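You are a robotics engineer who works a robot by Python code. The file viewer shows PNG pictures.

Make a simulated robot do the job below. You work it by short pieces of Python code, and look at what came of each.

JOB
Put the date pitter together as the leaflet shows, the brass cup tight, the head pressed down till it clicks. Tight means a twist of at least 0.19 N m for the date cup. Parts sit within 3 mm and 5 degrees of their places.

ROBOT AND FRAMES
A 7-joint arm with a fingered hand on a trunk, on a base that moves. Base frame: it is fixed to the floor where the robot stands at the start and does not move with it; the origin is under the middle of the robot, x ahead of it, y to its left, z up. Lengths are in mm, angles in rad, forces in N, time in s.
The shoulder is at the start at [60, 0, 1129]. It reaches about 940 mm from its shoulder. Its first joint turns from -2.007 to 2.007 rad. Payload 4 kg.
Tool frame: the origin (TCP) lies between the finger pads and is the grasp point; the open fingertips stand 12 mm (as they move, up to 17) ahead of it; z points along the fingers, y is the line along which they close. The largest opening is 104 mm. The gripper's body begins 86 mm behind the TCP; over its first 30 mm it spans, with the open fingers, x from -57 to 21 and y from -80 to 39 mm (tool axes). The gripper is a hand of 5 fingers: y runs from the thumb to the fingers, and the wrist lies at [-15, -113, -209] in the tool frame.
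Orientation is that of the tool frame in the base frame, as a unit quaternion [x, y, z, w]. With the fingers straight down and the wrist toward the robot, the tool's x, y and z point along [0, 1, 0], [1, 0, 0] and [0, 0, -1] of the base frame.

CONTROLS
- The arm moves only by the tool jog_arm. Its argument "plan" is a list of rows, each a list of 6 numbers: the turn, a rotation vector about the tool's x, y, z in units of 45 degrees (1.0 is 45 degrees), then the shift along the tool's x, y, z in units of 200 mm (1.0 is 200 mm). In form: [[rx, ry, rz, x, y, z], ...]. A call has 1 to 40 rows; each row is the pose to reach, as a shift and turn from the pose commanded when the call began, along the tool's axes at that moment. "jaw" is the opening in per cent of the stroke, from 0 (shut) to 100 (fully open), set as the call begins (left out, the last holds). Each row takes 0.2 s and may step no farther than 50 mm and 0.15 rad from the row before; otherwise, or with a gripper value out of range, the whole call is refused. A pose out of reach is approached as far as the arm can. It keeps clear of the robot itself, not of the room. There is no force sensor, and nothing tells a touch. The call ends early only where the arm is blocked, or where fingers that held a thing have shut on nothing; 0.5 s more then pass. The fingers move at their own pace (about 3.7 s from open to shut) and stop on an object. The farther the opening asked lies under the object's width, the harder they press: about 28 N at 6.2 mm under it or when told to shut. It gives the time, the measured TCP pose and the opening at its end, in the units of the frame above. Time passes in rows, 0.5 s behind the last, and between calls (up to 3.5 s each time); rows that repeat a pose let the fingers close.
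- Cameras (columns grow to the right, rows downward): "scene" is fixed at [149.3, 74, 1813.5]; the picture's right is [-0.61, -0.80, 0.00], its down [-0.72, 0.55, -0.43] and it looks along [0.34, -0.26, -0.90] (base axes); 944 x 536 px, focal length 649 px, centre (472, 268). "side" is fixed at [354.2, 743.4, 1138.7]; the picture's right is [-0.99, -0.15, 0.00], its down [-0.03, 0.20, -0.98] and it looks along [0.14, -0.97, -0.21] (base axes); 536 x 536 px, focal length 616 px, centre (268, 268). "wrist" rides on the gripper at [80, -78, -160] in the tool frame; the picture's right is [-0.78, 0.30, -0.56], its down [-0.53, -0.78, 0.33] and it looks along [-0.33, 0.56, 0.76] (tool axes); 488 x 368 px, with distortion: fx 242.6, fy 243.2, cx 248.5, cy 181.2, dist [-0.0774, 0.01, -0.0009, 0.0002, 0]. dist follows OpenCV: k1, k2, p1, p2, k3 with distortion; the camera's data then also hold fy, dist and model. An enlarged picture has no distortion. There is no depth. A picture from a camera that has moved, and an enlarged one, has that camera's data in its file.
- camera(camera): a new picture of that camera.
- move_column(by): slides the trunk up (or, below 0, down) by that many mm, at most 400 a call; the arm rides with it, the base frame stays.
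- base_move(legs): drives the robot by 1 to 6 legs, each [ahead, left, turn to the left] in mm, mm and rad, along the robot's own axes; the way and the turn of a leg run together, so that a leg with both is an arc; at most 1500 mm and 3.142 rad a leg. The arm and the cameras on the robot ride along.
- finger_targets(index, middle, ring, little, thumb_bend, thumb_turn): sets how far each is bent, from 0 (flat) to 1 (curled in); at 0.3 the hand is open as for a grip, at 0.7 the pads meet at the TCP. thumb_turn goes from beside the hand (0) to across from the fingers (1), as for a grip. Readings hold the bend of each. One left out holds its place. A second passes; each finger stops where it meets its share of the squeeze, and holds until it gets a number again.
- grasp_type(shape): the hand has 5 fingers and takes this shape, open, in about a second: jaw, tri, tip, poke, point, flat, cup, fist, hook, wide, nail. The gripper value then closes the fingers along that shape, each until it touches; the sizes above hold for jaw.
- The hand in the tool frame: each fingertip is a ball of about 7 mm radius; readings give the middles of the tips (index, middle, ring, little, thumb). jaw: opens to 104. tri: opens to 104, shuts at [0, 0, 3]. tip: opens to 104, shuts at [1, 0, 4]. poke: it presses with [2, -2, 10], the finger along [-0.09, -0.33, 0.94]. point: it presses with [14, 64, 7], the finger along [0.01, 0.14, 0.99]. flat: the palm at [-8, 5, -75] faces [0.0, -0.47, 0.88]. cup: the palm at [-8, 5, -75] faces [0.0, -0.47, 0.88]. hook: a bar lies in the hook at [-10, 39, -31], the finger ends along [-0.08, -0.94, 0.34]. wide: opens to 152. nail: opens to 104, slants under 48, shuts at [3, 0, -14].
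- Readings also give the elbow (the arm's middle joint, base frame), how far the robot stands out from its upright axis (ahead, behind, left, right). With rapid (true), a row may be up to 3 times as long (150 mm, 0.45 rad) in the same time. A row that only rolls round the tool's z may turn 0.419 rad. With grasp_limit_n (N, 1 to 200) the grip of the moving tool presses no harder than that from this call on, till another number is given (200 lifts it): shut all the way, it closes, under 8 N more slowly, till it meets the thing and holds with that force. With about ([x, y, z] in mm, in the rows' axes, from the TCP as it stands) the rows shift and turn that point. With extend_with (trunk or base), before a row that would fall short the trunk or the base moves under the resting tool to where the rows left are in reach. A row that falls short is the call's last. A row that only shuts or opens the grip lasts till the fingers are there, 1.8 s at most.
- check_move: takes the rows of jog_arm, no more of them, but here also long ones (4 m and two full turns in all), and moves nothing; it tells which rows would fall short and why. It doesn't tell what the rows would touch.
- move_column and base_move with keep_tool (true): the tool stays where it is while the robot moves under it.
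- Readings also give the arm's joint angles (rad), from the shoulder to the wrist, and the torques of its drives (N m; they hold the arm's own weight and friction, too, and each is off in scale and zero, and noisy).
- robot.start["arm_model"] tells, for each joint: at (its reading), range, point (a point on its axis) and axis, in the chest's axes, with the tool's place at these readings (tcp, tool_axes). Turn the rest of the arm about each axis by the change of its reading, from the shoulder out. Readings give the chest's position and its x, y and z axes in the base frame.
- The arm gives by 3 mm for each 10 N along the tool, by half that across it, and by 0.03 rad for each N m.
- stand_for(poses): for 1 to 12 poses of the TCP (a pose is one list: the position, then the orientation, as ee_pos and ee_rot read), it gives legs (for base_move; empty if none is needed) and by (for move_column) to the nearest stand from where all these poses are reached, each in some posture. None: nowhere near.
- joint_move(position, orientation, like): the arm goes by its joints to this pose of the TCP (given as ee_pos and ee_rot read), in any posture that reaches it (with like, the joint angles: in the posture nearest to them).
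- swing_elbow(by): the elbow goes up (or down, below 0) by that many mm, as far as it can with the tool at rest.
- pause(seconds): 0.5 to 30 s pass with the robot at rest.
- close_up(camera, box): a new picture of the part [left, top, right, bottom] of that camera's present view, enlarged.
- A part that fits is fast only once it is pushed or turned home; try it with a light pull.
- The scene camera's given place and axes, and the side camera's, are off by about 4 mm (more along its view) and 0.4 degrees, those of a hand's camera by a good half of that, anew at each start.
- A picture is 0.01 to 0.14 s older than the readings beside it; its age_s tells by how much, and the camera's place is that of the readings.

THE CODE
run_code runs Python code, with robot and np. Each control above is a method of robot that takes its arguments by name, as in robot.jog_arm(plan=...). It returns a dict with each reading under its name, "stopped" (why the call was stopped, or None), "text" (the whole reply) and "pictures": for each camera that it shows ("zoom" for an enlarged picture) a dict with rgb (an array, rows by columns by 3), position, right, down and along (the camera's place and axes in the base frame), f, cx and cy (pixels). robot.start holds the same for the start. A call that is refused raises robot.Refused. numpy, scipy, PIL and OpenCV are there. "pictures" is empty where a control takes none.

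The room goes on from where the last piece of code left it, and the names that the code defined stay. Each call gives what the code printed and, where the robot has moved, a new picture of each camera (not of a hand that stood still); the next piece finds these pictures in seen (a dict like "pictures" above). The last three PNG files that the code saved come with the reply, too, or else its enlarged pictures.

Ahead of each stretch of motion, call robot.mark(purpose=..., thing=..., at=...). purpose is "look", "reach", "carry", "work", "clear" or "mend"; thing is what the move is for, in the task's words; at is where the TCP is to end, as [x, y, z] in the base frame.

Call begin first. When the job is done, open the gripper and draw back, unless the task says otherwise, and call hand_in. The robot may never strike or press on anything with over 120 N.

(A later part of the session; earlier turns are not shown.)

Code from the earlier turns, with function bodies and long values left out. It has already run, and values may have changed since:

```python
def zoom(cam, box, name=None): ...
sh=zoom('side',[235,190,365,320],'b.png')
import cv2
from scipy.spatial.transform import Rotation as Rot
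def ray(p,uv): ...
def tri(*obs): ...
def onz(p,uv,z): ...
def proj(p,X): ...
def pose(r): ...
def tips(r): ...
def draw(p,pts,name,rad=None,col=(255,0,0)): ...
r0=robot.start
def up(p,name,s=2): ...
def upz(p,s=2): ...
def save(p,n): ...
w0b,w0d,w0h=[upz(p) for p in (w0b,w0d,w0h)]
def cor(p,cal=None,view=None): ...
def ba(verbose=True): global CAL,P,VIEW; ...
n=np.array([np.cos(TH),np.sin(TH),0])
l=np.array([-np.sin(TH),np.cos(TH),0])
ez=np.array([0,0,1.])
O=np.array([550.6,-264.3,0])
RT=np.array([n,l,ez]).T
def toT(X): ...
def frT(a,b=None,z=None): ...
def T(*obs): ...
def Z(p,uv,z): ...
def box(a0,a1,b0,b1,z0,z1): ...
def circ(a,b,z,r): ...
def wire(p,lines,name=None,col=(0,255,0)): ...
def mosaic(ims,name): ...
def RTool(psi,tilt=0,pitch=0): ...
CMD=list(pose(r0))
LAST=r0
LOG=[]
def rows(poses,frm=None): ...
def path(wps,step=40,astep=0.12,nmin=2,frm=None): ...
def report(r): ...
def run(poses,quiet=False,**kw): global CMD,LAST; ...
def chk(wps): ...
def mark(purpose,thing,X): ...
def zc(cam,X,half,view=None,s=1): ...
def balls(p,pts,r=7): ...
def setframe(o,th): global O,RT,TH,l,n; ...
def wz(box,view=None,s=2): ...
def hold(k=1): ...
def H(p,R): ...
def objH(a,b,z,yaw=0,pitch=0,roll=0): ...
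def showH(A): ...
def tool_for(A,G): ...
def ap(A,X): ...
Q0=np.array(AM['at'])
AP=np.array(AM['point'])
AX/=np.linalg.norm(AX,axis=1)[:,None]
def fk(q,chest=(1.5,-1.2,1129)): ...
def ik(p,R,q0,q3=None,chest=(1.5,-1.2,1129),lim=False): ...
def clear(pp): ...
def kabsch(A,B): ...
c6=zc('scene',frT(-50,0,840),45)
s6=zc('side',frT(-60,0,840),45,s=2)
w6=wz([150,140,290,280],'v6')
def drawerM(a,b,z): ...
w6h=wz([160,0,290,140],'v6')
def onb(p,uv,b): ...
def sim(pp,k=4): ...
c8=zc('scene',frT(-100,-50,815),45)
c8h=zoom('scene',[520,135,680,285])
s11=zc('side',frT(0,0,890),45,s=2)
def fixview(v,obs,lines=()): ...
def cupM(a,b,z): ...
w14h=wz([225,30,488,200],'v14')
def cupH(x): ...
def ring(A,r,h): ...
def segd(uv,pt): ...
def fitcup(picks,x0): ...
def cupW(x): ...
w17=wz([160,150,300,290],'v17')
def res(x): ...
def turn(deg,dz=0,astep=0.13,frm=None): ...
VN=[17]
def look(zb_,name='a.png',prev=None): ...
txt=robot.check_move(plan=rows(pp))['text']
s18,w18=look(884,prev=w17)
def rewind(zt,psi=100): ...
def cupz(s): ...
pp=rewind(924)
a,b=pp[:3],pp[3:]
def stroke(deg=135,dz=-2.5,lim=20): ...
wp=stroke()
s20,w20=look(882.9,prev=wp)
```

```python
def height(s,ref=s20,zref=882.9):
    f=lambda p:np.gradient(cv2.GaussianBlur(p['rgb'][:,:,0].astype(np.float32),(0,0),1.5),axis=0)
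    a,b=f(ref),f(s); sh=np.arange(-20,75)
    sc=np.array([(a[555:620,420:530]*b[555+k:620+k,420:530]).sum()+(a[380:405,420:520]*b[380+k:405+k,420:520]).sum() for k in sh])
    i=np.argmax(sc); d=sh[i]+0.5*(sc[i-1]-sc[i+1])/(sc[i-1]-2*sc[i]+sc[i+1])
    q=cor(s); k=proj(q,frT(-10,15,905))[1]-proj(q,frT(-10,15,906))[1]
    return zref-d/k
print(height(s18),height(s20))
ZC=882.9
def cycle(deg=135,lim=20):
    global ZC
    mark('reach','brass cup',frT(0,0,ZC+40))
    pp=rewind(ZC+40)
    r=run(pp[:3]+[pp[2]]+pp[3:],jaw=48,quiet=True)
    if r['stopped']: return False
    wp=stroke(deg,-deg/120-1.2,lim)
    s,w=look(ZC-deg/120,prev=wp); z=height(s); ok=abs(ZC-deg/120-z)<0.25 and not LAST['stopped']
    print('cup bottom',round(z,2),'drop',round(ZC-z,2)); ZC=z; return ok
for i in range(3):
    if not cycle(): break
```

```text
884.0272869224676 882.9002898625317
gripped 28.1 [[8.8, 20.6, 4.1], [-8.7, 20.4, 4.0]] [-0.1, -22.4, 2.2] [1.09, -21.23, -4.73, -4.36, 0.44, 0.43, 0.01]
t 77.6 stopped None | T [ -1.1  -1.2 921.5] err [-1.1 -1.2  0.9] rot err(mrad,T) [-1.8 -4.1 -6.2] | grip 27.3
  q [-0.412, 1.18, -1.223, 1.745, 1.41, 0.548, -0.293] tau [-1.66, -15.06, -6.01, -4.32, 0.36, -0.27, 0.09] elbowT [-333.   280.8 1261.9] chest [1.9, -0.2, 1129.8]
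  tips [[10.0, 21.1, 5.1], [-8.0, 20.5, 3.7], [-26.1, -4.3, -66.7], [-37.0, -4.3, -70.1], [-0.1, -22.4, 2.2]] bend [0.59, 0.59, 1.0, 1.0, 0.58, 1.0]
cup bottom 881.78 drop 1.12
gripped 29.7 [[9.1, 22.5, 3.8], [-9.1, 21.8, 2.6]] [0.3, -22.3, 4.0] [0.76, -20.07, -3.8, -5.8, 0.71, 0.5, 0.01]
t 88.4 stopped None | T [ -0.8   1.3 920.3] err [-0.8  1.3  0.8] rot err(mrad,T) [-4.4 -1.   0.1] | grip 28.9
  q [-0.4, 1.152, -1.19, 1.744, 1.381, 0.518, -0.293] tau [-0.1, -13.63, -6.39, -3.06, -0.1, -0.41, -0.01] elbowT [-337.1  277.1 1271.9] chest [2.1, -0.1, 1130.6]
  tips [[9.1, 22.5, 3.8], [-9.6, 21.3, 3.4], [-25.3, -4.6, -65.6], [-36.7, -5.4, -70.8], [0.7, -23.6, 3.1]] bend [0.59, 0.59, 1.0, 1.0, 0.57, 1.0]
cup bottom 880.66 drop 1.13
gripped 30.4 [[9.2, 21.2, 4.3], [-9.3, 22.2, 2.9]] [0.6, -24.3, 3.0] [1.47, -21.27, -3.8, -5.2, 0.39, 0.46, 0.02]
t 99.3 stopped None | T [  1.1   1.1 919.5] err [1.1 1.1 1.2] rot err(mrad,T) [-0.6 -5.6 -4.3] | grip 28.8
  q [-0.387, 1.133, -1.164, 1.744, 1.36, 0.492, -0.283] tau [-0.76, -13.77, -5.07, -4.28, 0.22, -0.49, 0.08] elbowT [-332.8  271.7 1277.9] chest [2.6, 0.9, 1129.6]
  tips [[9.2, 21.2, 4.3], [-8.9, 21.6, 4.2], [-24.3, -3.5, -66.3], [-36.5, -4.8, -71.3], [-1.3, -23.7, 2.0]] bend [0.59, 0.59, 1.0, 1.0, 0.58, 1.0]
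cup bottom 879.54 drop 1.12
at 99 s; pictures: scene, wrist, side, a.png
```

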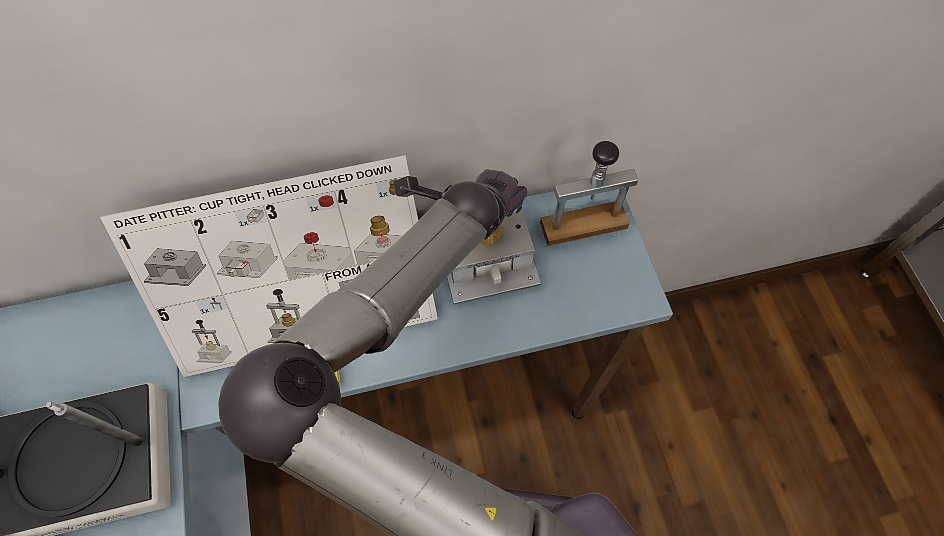

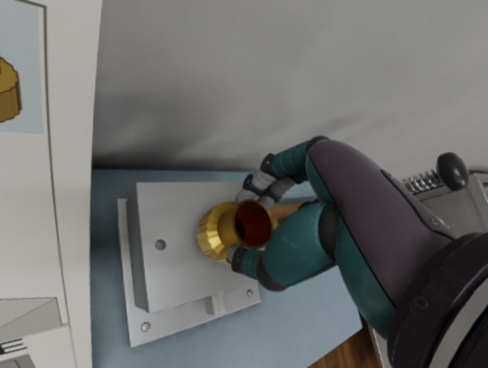

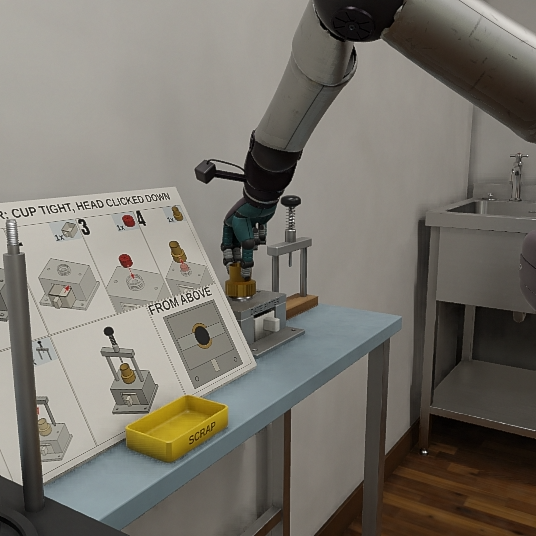

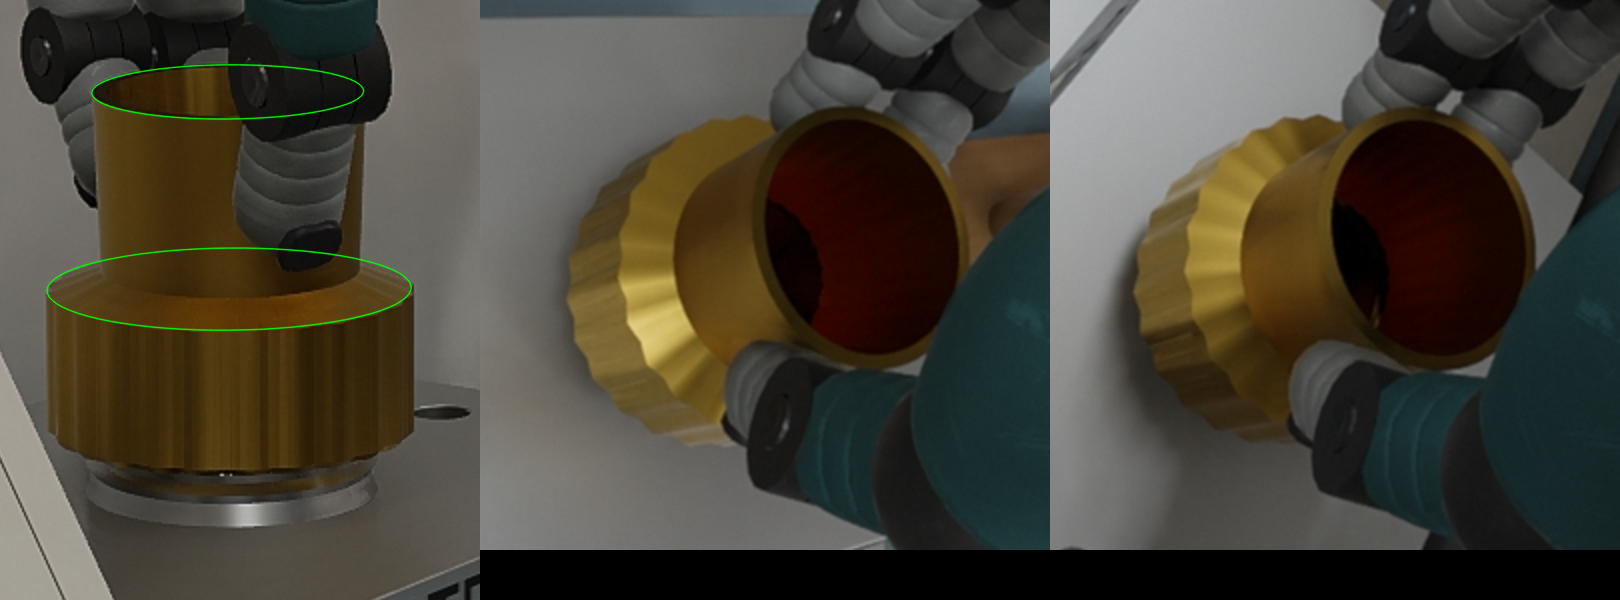

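```python
for i in range(3):
    z0=ZC
    if not cycle() or abs(z0-ZC-1.125)>0.06: break
```

```text
gripped 28.6 [[8.1, 20.8, 3.8], [-9.0, 21.1, 4.2]] [1.0, -24.6, 2.6] [1.28, -20.69, -3.56, -5.93, 0.51, 0.15, -0.04]
t 110.2 stopped None | T [  0.4   0.3 919.6] err [0.4 0.3 2.4] rot err(mrad,T) [-1.8 -4.1 -3.8] | grip 29.0
  q [-0.377, 1.112, -1.143, 1.744, 1.328, 0.475, -0.274] tau [1.15, -14.15, -6.74, -2.67, -0.27, -0.73, -0.05] elbowT [-331.6  269.5 1285.2] chest [1.6, 0.7, 1128.3]
  tips [[8.1, 20.8, 3.8], [-9.0, 21.1, 4.2], [-24.9, -3.6, -65.9], [-36.7, -5.0, -71.0], [1.0, -24.6, 2.6]] bend [0.59, 0.59, 1.0, 1.0, 0.57, 1.0]
cup bottom 878.41 drop 1.13
gripped 30.2 [[9.3, 20.9, 3.8], [-9.4, 22.0, 3.4]] [-0.4, -23.7, 2.5] [0.57, -21.21, -3.44, -5.95, 0.57, 0.29, -0.08]
t 121.2 stopped None | T [ -0.3  -0.3 917.9] err [-0.3 -0.3  1.8] rot err(mrad,T) [-4.6 -3.8  0.1] | grip 28.5
  q [-0.365, 1.093, -1.112, 1.747, 1.309, 0.442, -0.274] tau [-0.4, -14.07, -6.04, -3.54, -0.05, -0.48, 0.03] elbowT [-334.7  260.7 1291. ] chest [1.4, -0.2, 1128.5]
  tips [[9.3, 20.9, 3.8], [-8.6, 22.5, 4.1], [-25.0, -4.3, -66.3], [-37.0, -4.8, -70.4], [0.5, -23.0, 3.1]] bend [0.59, 0.59, 1.0, 1.0, 0.58, 1.0]
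cup bottom 877.29 drop 1.12
gripped 27.5 [[10.1, 21.7, 3.9], [-8.9, 20.5, 3.8]] [1.4, -23.8, 2.4] [1.19, -21.25, -3.37, -5.91, 0.54, 0.22, -0.06]
t 132.3 stopped None | T [  0.8  -0.1 916.9] err [ 0.8 -0.1  1.9] rot err(mrad,T) [-1.5 -1.3  2. ] | grip 26.9
  q [-0.349, 1.073, -1.086, 1.74, 1.271, 0.426, -0.255] tau [0.86, -14.03, -6.1, -2.63, -0.13, -0.74, -0.04] elbowT [-332.7  255.3 1294.9] chest [2.3, 0.5, 1127.9]
  tips [[10.0, 19.1, 3.3], [-7.8, 20.7, 4.0], [-25.0, -5.5, -65.0], [-37.3, -5.0, -70.4], [-0.8, -23.7, 3.0]] bend [0.6, 0.59, 1.0, 1.0, 0.58, 1.0]
cup bottom 876.2 drop 1.09
at 132 s; pictures: scene, wrist, side, a.png
```

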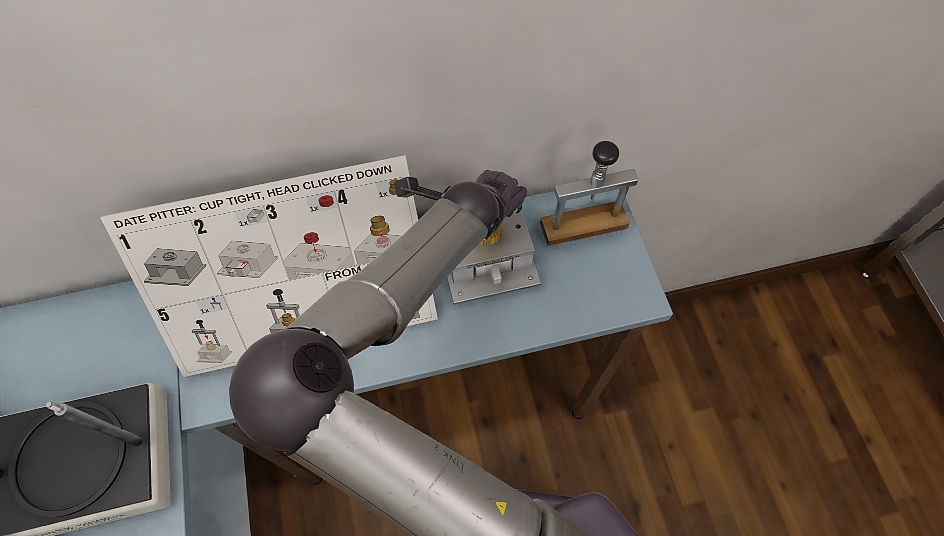

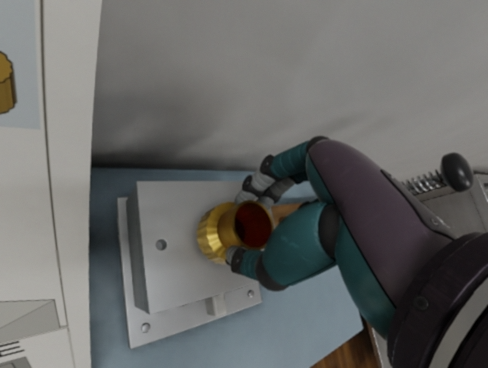

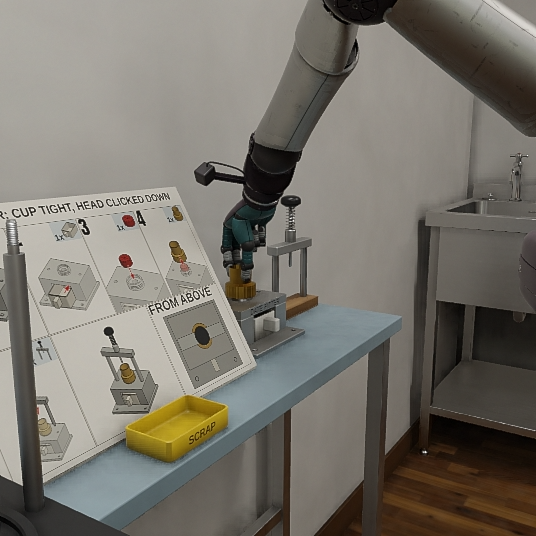

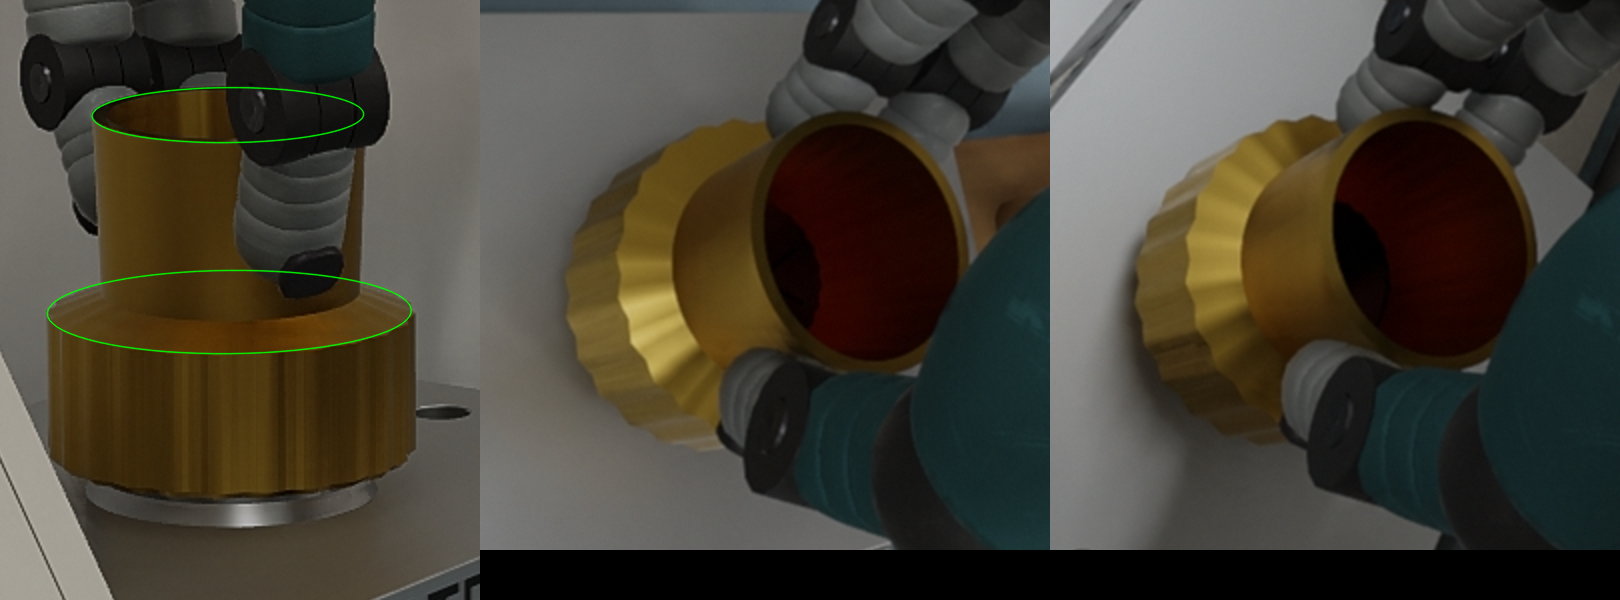

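```python
cycle(60)
```

```text
gripped 29.2 [[8.2, 21.5, 4.4], [-8.7, 20.4, 4.2]] [-0.1, -23.6, 3.0] [1.89, -20.21, -2.75, -6.8, 0.55, 0.18, -0.05]
t 141.6 stopped None | T [  3.5  -2.3 916. ] err [ 3.5 -2.3  1.5] rot err(mrad,T) [0.5 1.9 6.2] | grip 26.3
  q [0.202, 0.934, -0.712, 1.569, 1.513, 1.002, -1.929] tau [-0.89, -15.98, -1.28, -2.15, 0.0, 1.33, 0.47] elbowT [-278.2  101.4 1340.5] chest [1.5, -1.4, 1130.8]
  tips [[8.2, 21.5, 4.4], [-8.9, 19.9, 2.7], [-25.3, -4.2, -65.7], [-37.9, -4.8, -71.0], [-6.9, -20.7, 2.4]] bend [0.59, 0.61, 1.0, 1.0, 0.58, 1.0]
cup bottom 876.62 drop -0.41
at 142 s; pictures: scene, wrist, side, a.png
```

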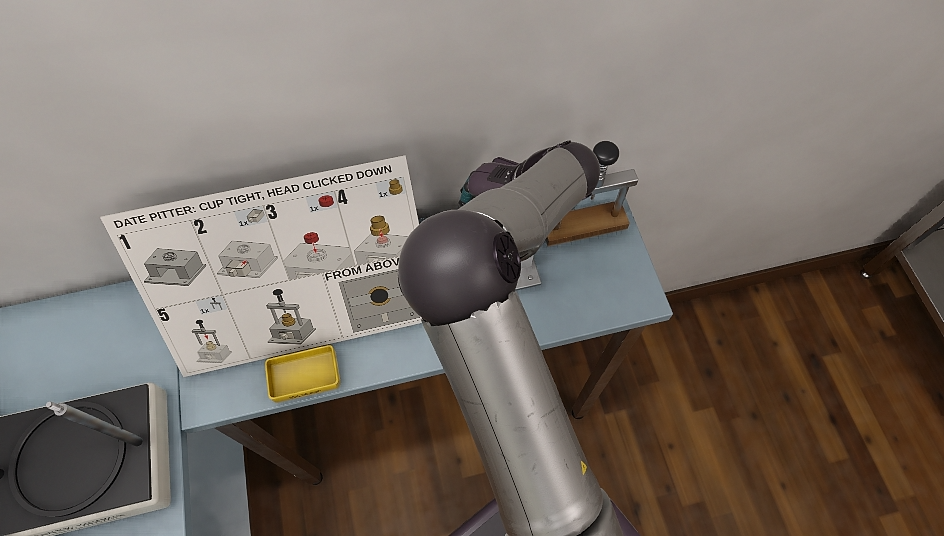

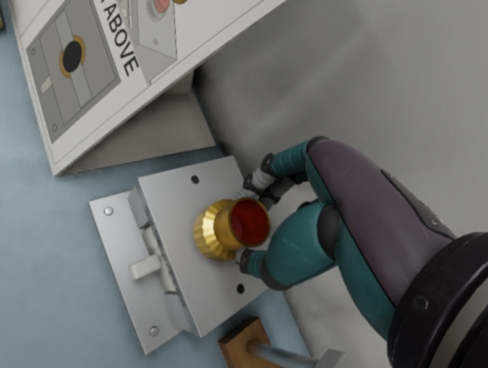

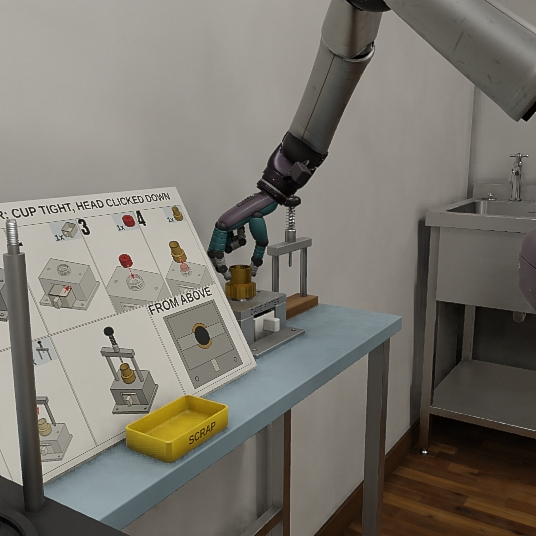

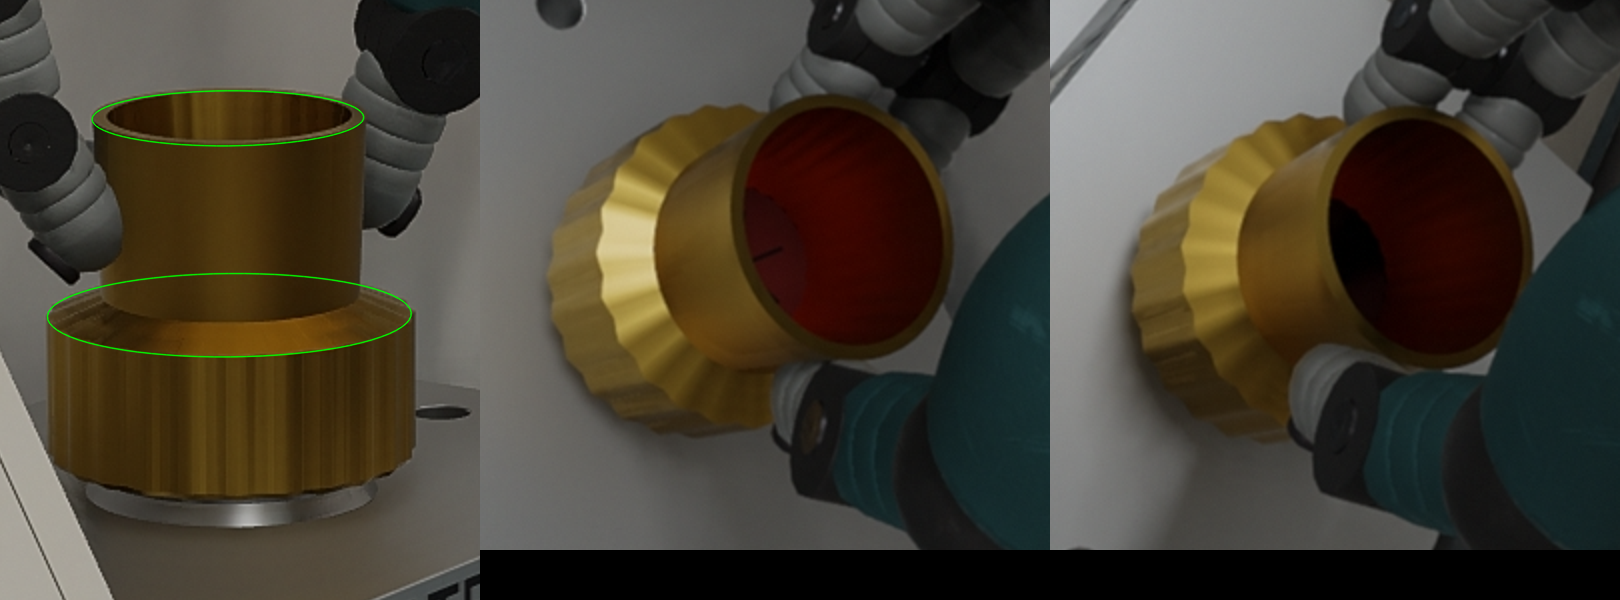

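```python
def frames(q,chest=(1.8,0.5,1129.3)):
    A=H(chest,np.eye(3));out=[]
    for i in range(7):
        o=ap(A,AP[i]);a=A[:3,:3]@AX[i]
        R=Rot.from_rotvec(AX[i]*(q[i]-Q0[i])).as_matrix(); A=A@H(AP[i]-R@AP[i],R); out.append((o/1000,a,A.copy()))
    return out
def greg(q):
    Fr=frames(q);Y=np.zeros((7,28))
    for k in range(7):
        ok,_,A=Fr[k]
        for i in range(k+1):
            o,a,_=Fr[i]
            Y[i,4*k]=a@np.cross(ok-o,ez*9.81)
            for j in range(3): Y[i,4*k+1+j]=0.1*a@np.cross(A[:3,j],ez*9.81)
    return np.c_[Y,np.eye(7)]
def jac(q,X): return np.array([np.r_[np.cross(a,X/1000-o),a] for o,a,_ in frames(q)])
free=[r0]+[L for _,L in LOG if (L['grip_width']>33 or L['time'] in(15.5,18.5,35.8))]
SG=np.array([.4,.5,.4,.45,.13,.13,.055]);print(len(free))
Y=np.vstack([greg(L['joint angles'])/SG[:,None] for L in free]);y=np.concatenate([np.array(L['joint torques'])/SG for L in free])
th=np.linalg.solve(Y.T@Y+np.eye(35)*0.3,Y.T@y);print('res',((Y@th-y).reshape(-1,7).std(0)*SG).round(2).tolist())
def wrench(L,X):
    d=np.array(L['joint torques'])-greg(L['joint angles'])@th;J=jac(L['joint angles'],X)/SG[:,None]
    Cv=np.linalg.inv(J.T@J+np.diag([1/30**2]*3+[1/1.5**2]*3));w=Cv@J.T@(d/SG)
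    return (w[:3]@RT).round(1).tolist(),(w[3:]@RT).round(2).tolist(),np.sqrt(np.diag(Cv)).round(2).tolist()
for _,L in LOG[-10:]: print(L['time'],L['grip_width'],*wrench(L,frT(0,0,912)))
sT=zc('side',frT(0,0,905),45,s=2)
def height2(s,ref=s20,zref=882.9):
    def edge(p,y0,y1):
        g=np.gradient(cv2.GaussianBlur(p['rgb'][:,:,0].astype(np.float32),(0,0),1.2)[:,510:560].mean(1))[y0:y1];i=np.argmax(g);return y0+i+0.5*(g[i-1]-g[i+1])/(g[i-1]-2*g[i]+g[i+1])
    q=cor(s); k=proj(q,frT(-10,15,905))[1]-proj(q,frT(-10,15,906))[1]
    return zref-(edge(s,555,640)-edge(ref,555,640))/k
print(height2(s18),height2(sT))
```

```text
22
res [0.41, 0.47, 0.26, 0.28, 0.07, 0.08, 0.04]
110.2 29.0 [-2.0, 0.2, 0.6] [-0.25, 0.56, -0.45] [1.68, 1.27, 1.19, 0.3, 0.49, 0.27]
115.7 50.3 [2.6, -1.6, -0.4] [0.42, 0.63, 0.29] [2.0, 1.81, 0.82, 0.45, 0.44, 0.26]
117.3 30.2 [-0.4, 0.3, 1.4] [-0.31, -0.28, -0.08] [2.0, 1.82, 0.83, 0.45, 0.44, 0.26]
121.2 28.5 [-1.6, 3.1, 0.7] [-0.56, 0.62, -0.67] [1.69, 1.27, 1.21, 0.29, 0.5, 0.29]
126.5 50.5 [3.1, -1.8, -0.9] [0.46, 0.73, 0.39] [2.01, 1.81, 0.83, 0.45, 0.44, 0.26]
128.3 27.5 [-1.4, -0.5, 1.4] [-0.21, -0.49, -0.23] [2.01, 1.81, 0.83, 0.45, 0.44, 0.26]
132.3 26.9 [-3.4, 0.5, -0.4] [-0.29, 0.0, -0.3] [1.7, 1.27, 1.22, 0.3, 0.51, 0.29]
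137.8 50.7 [-2.0, 2.1, 0.8] [-0.54, -0.5, -0.22] [2.01, 1.8, 0.83, 0.45, 0.44, 0.26]
139.4 29.2 [4.0, -2.8, -0.4] [0.48, 0.69, 0.24] [2.02, 1.8, 0.83, 0.45, 0.44, 0.26]
141.6 26.3 [-10.2, 5.2, 0.1] [-0.35, -0.72, -0.76] [1.5, 1.5, 1.07, 0.37, 0.35, 0.24]
884.0033724860615 876.0914655976324
at 142 s; pictures: 193_zoom.png
```

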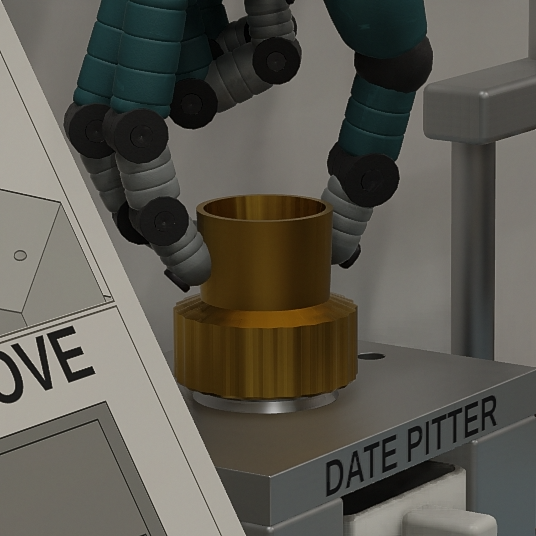

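```python
def wrench(L,X,sm=(.08,.08,1.5)):
    d=np.array(L['joint torques'])-greg(L['joint angles'])@th;J=jac(L['joint angles'],X)/SG[:,None]
    Cv=np.linalg.inv(J.T@J+np.diag([1/60**2]*3+[1/s**2 for s in sm]));w=Cv@J.T@(d/SG)
    return (w[:3]@RT).round(1).tolist(),(w[3:]@RT).round(2).tolist(),np.sqrt(np.diag(Cv)).round(2).tolist()
for _,L in LOG[-13:]: print(L['time'],L['grip_width'],*wrench(L,frT(0,0,912)))
for _,L in LOG:
    if L['time'] in (50.8,55.0,36.9,21.3): print(L['time'],*wrench(L,np.array(L['ee_pos'])))
def headM(A):
    out=[]
    c=[np.array([a,b,z]) for a in(-11.7,11.7) for b in(-67.6,67.6) for z in(-17,0)]
    out+=[ap(A,[c[i],c[j]]) for i in range(8) for j in range(i) if bin(i^j).count('1')==1]
    for b in(-55,55):
        for z,r_ in((-17,6.5),(-121.5,6.5)): out.append(ring(A@H([0,b,0],np.eye(3)),r_,z)[::15])
    for z,r_ in((0,10.5),(23,10.5),(79,20),(-49,3)): out.append(ring(A,r_,z)[::15])
    return out
Ah=objH(9.6,-184.6,942.5)
mosaic([wire(c8h,headM(Ah))[:420,240:640],wire(sh,headM(Ah))[:,100:380],wire(w6h,headM(Ah))[:,220:700]],'a.png')
mosaic([wire(w0h,headM(Ah))[:,200:850],wire(w14h,headM(Ah))[:,100:]],'b.png')
```

```text
99.3 28.8 [0.4, 2.1, -3.1] [-0.04, 0.01, -0.09] [0.86, 0.76, 1.15, 0.08, 0.08, 0.09]
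104.7 50.1 [-0.4, -0.7, 1.1] [0.01, 0.01, -0.04] [0.54, 0.52, 0.74, 0.08, 0.08, 0.08]
106.3 28.6 [1.0, -1.0, 0.4] [-0.01, 0.01, -0.04] [0.54, 0.52, 0.74, 0.08, 0.08, 0.08]
110.2 29.0 [-3.5, -0.4, 0.3] [-0.01, 0.01, -0.13] [0.87, 0.76, 1.16, 0.08, 0.08, 0.09]
115.7 50.3 [-0.1, -0.4, 0.1] [0.03, 0.0, 0.03] [0.54, 0.52, 0.73, 0.08, 0.08, 0.08]
117.3 30.2 [0.9, -0.5, 1.0] [-0.03, 0.0, 0.03] [0.54, 0.52, 0.73, 0.08, 0.08, 0.08]
121.2 28.5 [-2.9, 1.7, 0.2] [-0.03, 0.01, -0.14] [0.89, 0.77, 1.18, 0.08, 0.08, 0.09]
126.5 50.5 [-0.1, -0.4, -0.3] [0.03, 0.0, 0.09] [0.54, 0.52, 0.73, 0.08, 0.08, 0.08]
128.3 27.5 [0.8, -1.2, 1.1] [-0.0, -0.01, -0.02] [0.55, 0.52, 0.73, 0.08, 0.08, 0.08]
132.3 26.9 [-3.0, -0.3, -0.6] [-0.02, -0.0, -0.13] [0.89, 0.76, 1.19, 0.08, 0.08, 0.09]
137.8 50.7 [0.3, 0.8, 0.1] [-0.05, 0.01, -0.02] [0.54, 0.51, 0.73, 0.08, 0.08, 0.08]
139.4 29.2 [0.9, -1.4, 0.2] [0.03, 0.0, -0.05] [0.54, 0.51, 0.73, 0.08, 0.08, 0.08]
141.6 26.3 [-7.2, 3.9, -0.4] [-0.01, -0.02, -0.37] [0.74, 0.49, 0.89, 0.08, 0.08, 0.08]
21.3 [7.2, -0.8, -0.3] [0.02, 0.01, 0.03] [0.95, 1.16, 1.18, 0.08, 0.08, 0.13]
36.9 [0.4, -1.1, -7.4] [-0.02, -0.02, -0.07] [0.74, 0.54, 0.9, 0.08, 0.08, 0.08]
50.8 [0.8, -0.7, -5.9] [0.03, -0.01, -0.0] [0.57, 0.53, 0.75, 0.08, 0.08, 0.08]
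55.0 [-2.1, 2.9, -2.2] [-0.04, 0.02, -0.15] [0.86, 0.79, 1.09, 0.08, 0.08, 0.09]
at 142 s; pictures: a.png, b.png
```

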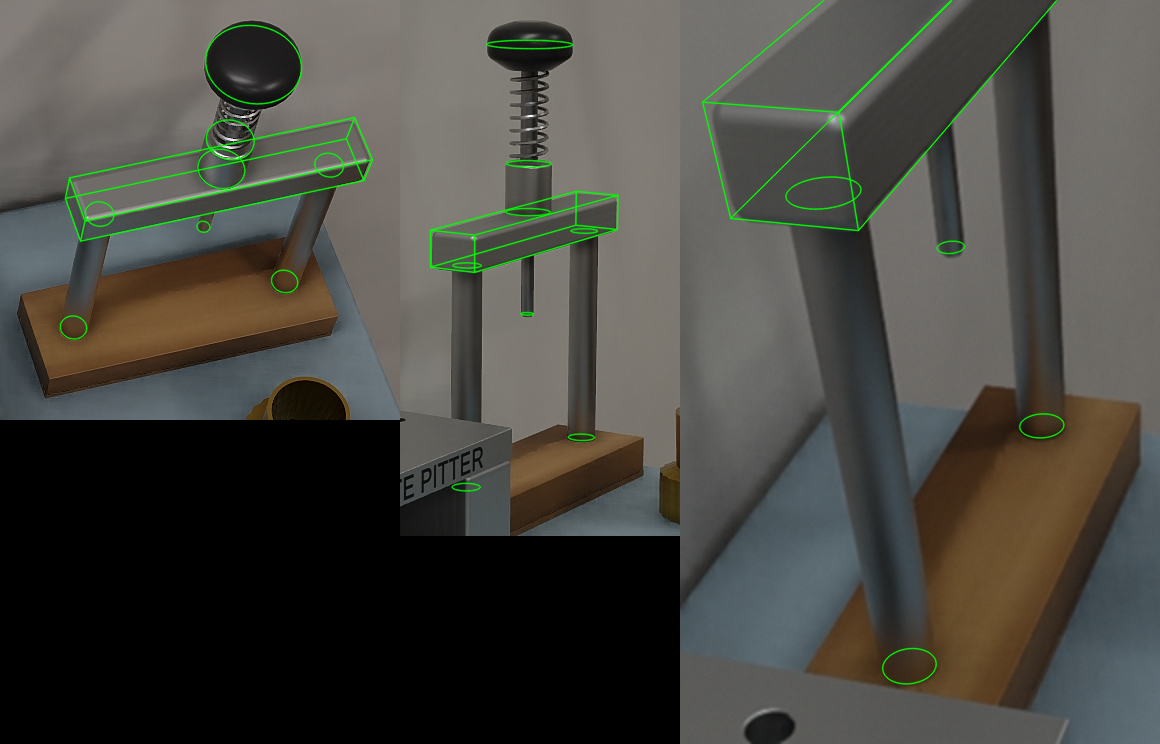

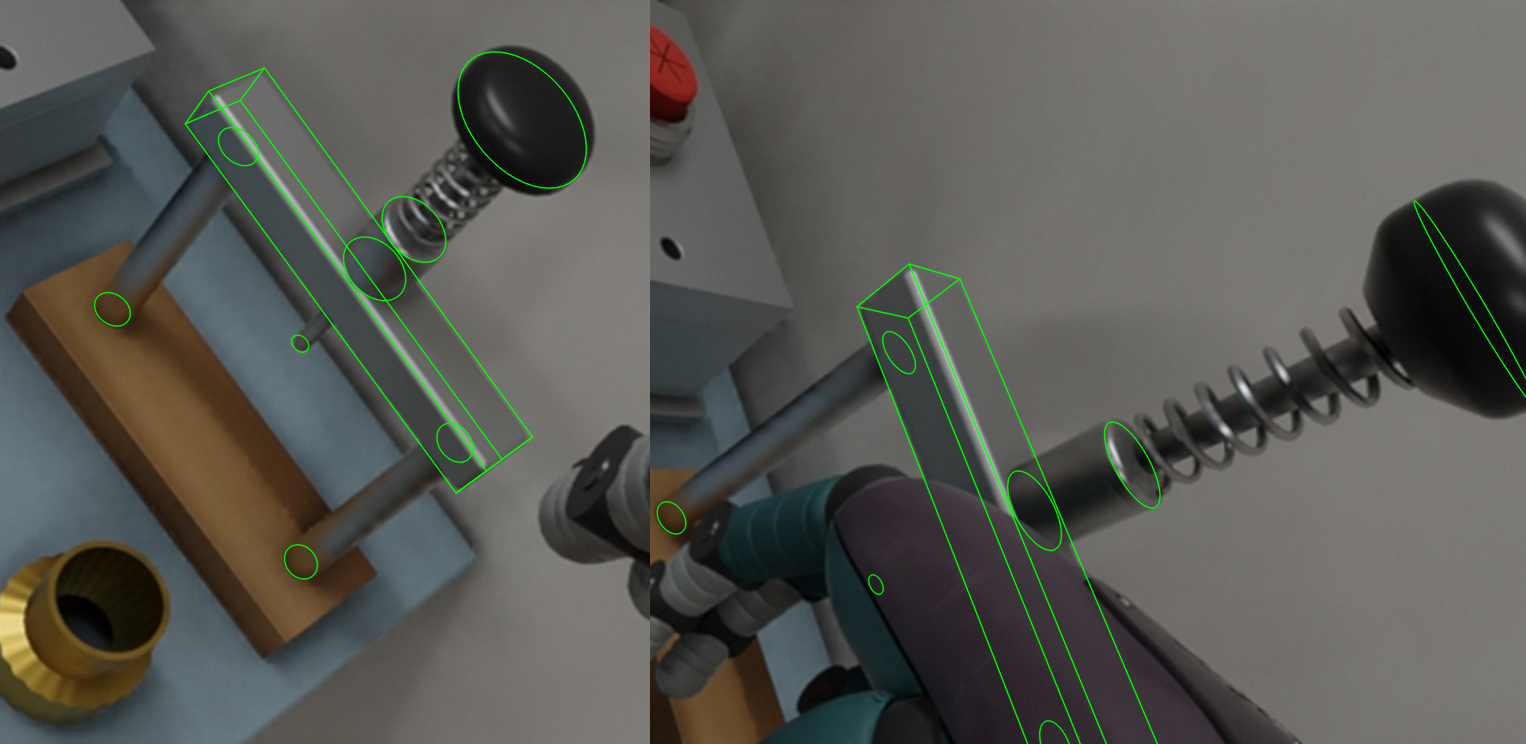

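```python
Lt=LAST
mark('clear','brass cup',CMD[0])
r=run(hold(1),jaw=48)
print(wrench(r,frT(0,0,912)))
sU=zc('side',frT(0,0,905),45,s=2);print(height2(sU))
mosaic([sT['rgb'][350:850,300:780],sU['rgb'][350:850,300:780]],'a.png')
```

```text
t 143.2 stopped None | T [  0.1   1.2 914.4] err [ 0.1  1.2 -0.1] rot err(mrad,T) [ 0.9  3.9 -1. ] | grip 50.2
  q [0.195, 0.93, -0.71, 1.581, 1.518, 0.995, -1.929] tau [0.78, -16.96, -3.55, -5.87, 0.7, 0.13, -0.05] elbowT [-278.5  103.6 1338.1] chest [2.6, 0.3, 1129.8]
  tips [[9.2, 31.5, 4.7], [-8.7, 31.6, 4.9], [-25.7, -7.1, -56.3], [-37.2, -8.2, -63.7], [-0.1, -33.2, 2.9]] bend [0.5, 0.51, 0.96, 0.97, 0.51, 1.0]
([0.0, -0.2, 0.2], [0.01, -0.0, 0.01], [0.75, 0.5, 0.9, 0.08, 0.08, 0.08])
876.0926205372158
at 143 s; pictures: scene, wrist, side, a.png
```

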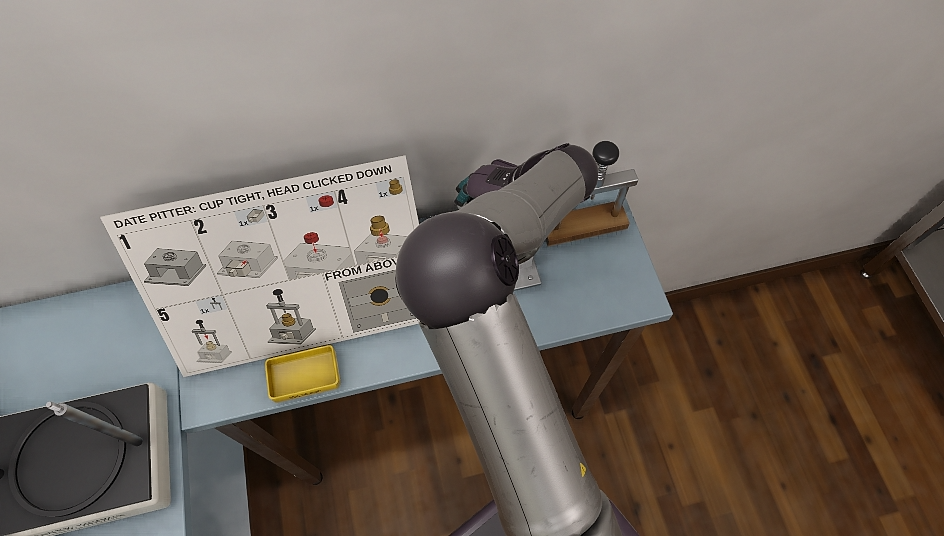

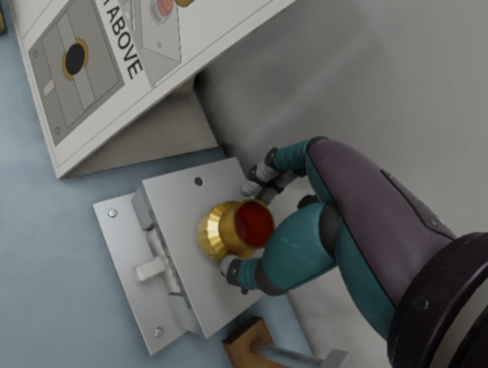

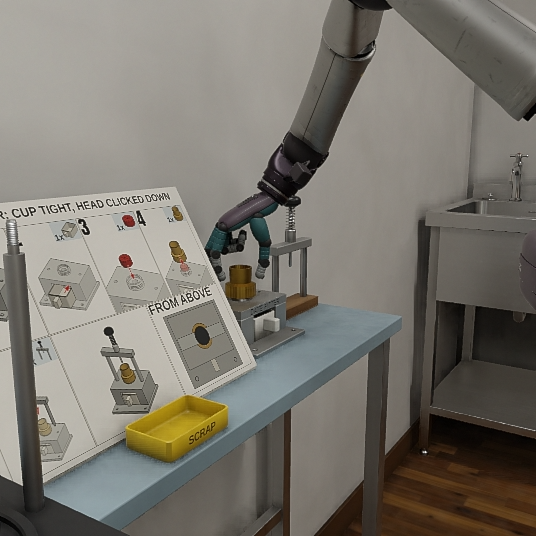

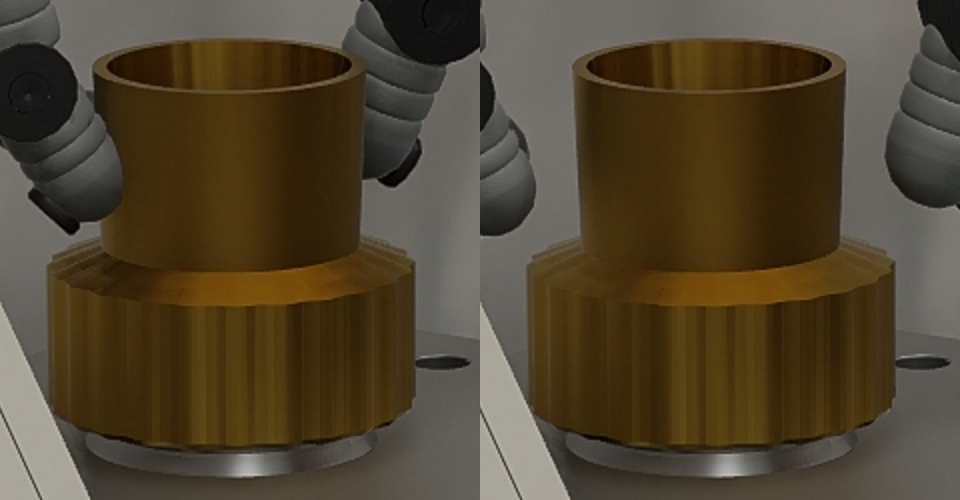

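```python
LT={L['time']:L for _,L in LOG}
print('cup weight',wrench(LT[49.3],np.array(LT[49.3]['ee_pos'])))
def ontool(p,L,uv,axis,val):
    p_,R_=pose(L);o,d=ray(cor(p),uv);o=R_.T@(o-p_);d=R_.T@d;return o+d*(val-o[axis])/d[axis]
print('ring PIP',ontool(s11,LT[35.8],(428,168),0,-20),'DIP',ontool(s11,LT[35.8],(590,92),0,-19))
L=LT[20.6]
for nm,uv,y in(('ring DIP cap',(902,527),-6),('ring DIP low',(875,553),-6),('ring PIP low',(938,592),17),('little DIP cap',(977,551),-4),('little DIP low',(965,578),-4),('little PIP cap',(1045,607),16),('little PIP low',(1028,633),16)):
    X=ontool(s6,L,uv,1,y)-[0,0,3.3]
    print(nm,X+[0,0,3.3],[(t,round(X[0]*np.cos(np.radians(t))+X[2]*np.sin(np.radians(t)),1),round(X[0]*np.sin(np.radians(t))-X[2]*np.cos(np.radians(t)),1)) for t in(25,28,32)])
# knob drawn into an earlier picture of the hand, for tilt 28 and 9 mm offset
def inhand(L,tilt,off):
    Rt=RTool(0,tilt);pt=frT(9.6,-184.6-off,934)-Rt[:,2]*3.3
    return H(*pose(L))@np.linalg.inv(H(pt,Rt))@Ah
mosaic([wire(c6,headM(inhand(LT[20.6],28,9)))[150:,200:800],wire(c8,headM(inhand(LT[28.5],28,9)))[150:,:560],wire(w6,headM(inhand(LT[20.6],28,9)))[:,400:]],'a.png')
c21=zc('scene',frT(9.6,-184.6,900),60);s21=zc('side',frT(9.6,-184.6,920),65)
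mosaic([wire(c21,headM(Ah))[:,200:760],wire(s21,headM(Ah))],'b.png')
```

```text
cup weight ([0.5, 0.1, 0.6], [0.01, -0.0, 0.01], [0.57, 0.53, 0.76, 0.08, 0.08, 0.08])
ring PIP [-20.   17.6 -36.1] DIP [-19.   -6.4 -47.9]
ring DIP cap [-31.4  -6.  -47.3] [(25, np.float64(-49.8), np.float64(32.6)), (28, np.float64(-51.5), np.float64(29.9)), (32, np.float64(-53.4), np.float64(26.2))]
ring DIP low [-30.8  -6.  -41.2] [(25, np.float64(-46.7), np.float64(27.4)), (28, np.float64(-48.1), np.float64(24.9)), (32, np.float64(-49.7), np.float64(21.5))]
ring PIP low [-35.6  17.  -29.4] [(25, np.float64(-46.1), np.float64(14.6)), (28, np.float64(-46.8), np.float64(12.2)), (32, np.float64(-47.5), np.float64(8.9))]
little DIP cap [-41.  -4. -52.] [(25, np.float64(-60.6), np.float64(32.8)), (28, np.float64(-62.2), np.float64(29.6)), (32, np.float64(-64.1), np.float64(25.2))]
little DIP low [-42.1  -4.  -47.7] [(25, np.float64(-59.7), np.float64(28.4)), (28, np.float64(-61.1), np.float64(25.2)), (32, np.float64(-62.7), np.float64(20.9))]
little PIP cap [-48.7  16.  -41.1] [(25, np.float64(-62.9), np.float64(19.6)), (28, np.float64(-63.9), np.float64(16.3)), (32, np.float64(-64.8), np.float64(11.8))]
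little PIP low [-49.2  16.  -36.2] [(25, np.float64(-61.3), np.float64(15.0)), (28, np.float64(-62.0), np.float64(11.7)), (32, np.float64(-62.7), np.float64(7.4))]
at 143 s; pictures: a.png, b.png
```

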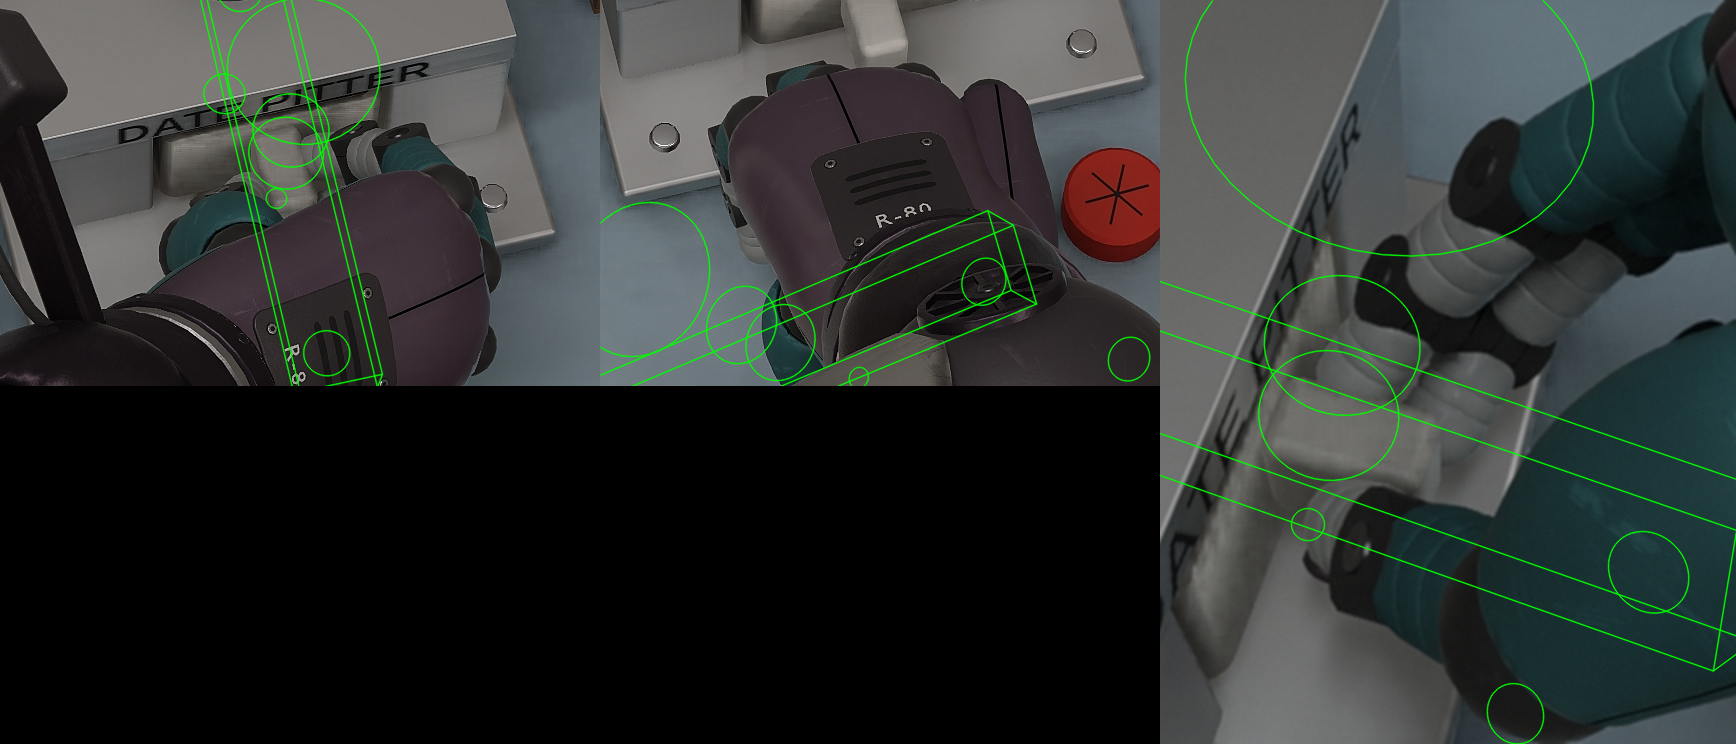

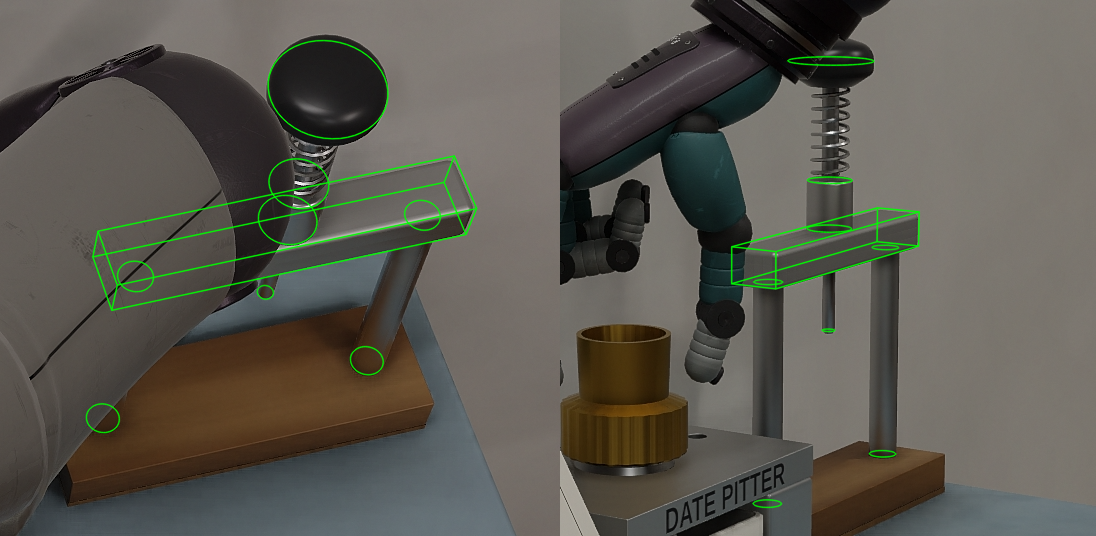

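```python
HT=27; Rh=RTool(0,HT); pg=frT(9.9,-184.6-8,934.4)-Rh[:,2]*3.4
print(toT(pg))
pp=path([(frT(-2,0,950),RTool(40)),(frT(-70,-50,975),RTool(28,8)),(frT(-95,-170,985),RTool(10,19)),(frT(-60,-245,988),RTool(2,25)),(frT(5,-238,985),Rh),(frT(9.9,-212,966),Rh)],step=28)
HB=np.array([[x,y,z] for x in np.linspace(-58,24,7) for y in np.linspace(-60,60,9) for z in np.linspace(-170,11,13)])
print([round(float(np.min(np.linalg.norm(toT(p_+HB@R_.T)-[9.6,-184.6,1021],axis=1)))-20) for p_,R_ in pp])
txt=robot.check_move(plan=rows(pp+[(pg,Rh),(pg+ez*140,Rh),(pg+ez*140+184*l,Rh),(pg+ez*45+184*l-10*n,Rh)]))['text'];print(len(pp),txt)
if txt.startswith('every'):
    mark('reach','head',pg)
    r=run(pp,jaw=48)
    T22=tips(r)[[0,1,4]];print(toT(T22))
    s22=zc('side',frT(9.6,-195,965),50,s=2); w22=wz([150,90,330,290],'v32')
    wire(s22,balls(s22,T22)+headM(Ah),'a.png'); wire(w22,headM(Ah),'b.png')
```

```text
[   9.9 -194.1  937.4]
[83, 83, 84, 82, 81, 78, 64, 42, 14, 8, 19, 22, 18, 24, 23, 23, 20, 13, 7, 5]
20 every row is in reach
fingertips at the last pose, as now bent (base frame): [[579.0, -275.0, 983.0], [573.0, -290.0, 975.0], [520.0, -312.0, 1021.0], [514.0, -325.0, 1022.0], [516.0, -257.0, 980.0]]
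t 147.6 stopped None | T [   7.8 -213.5  967.7] err [-2.1 -1.5  1.7] rot err(mrad,T) [0.8 1.9 3.5] | grip 50.2
  q [0.702, 1.075, -0.754, 1.197, 1.545, 1.292, -1.215] tau [0.11, -20.11, -3.27, -6.36, 0.94, 0.0, -0.12] elbowT [-257.9  -47.4 1297.6] chest [1.6, -0.7, 1129.5]
  tips [[9.2, 31.5, 4.7], [-8.7, 31.6, 4.9], [-26.3, -6.4, -54.8], [-36.3, -8.5, -62.0], [-0.1, -33.2, 2.9]] bend [0.5, 0.51, 0.95, 0.96, 0.51, 1.0]
[[  39.2 -203.1  967.6]
 [  39.4 -218.9  959.3]
 [ -25.4 -212.4  965.1]]
at 148 s; pictures: scene, wrist, side, a.png, b.png
```

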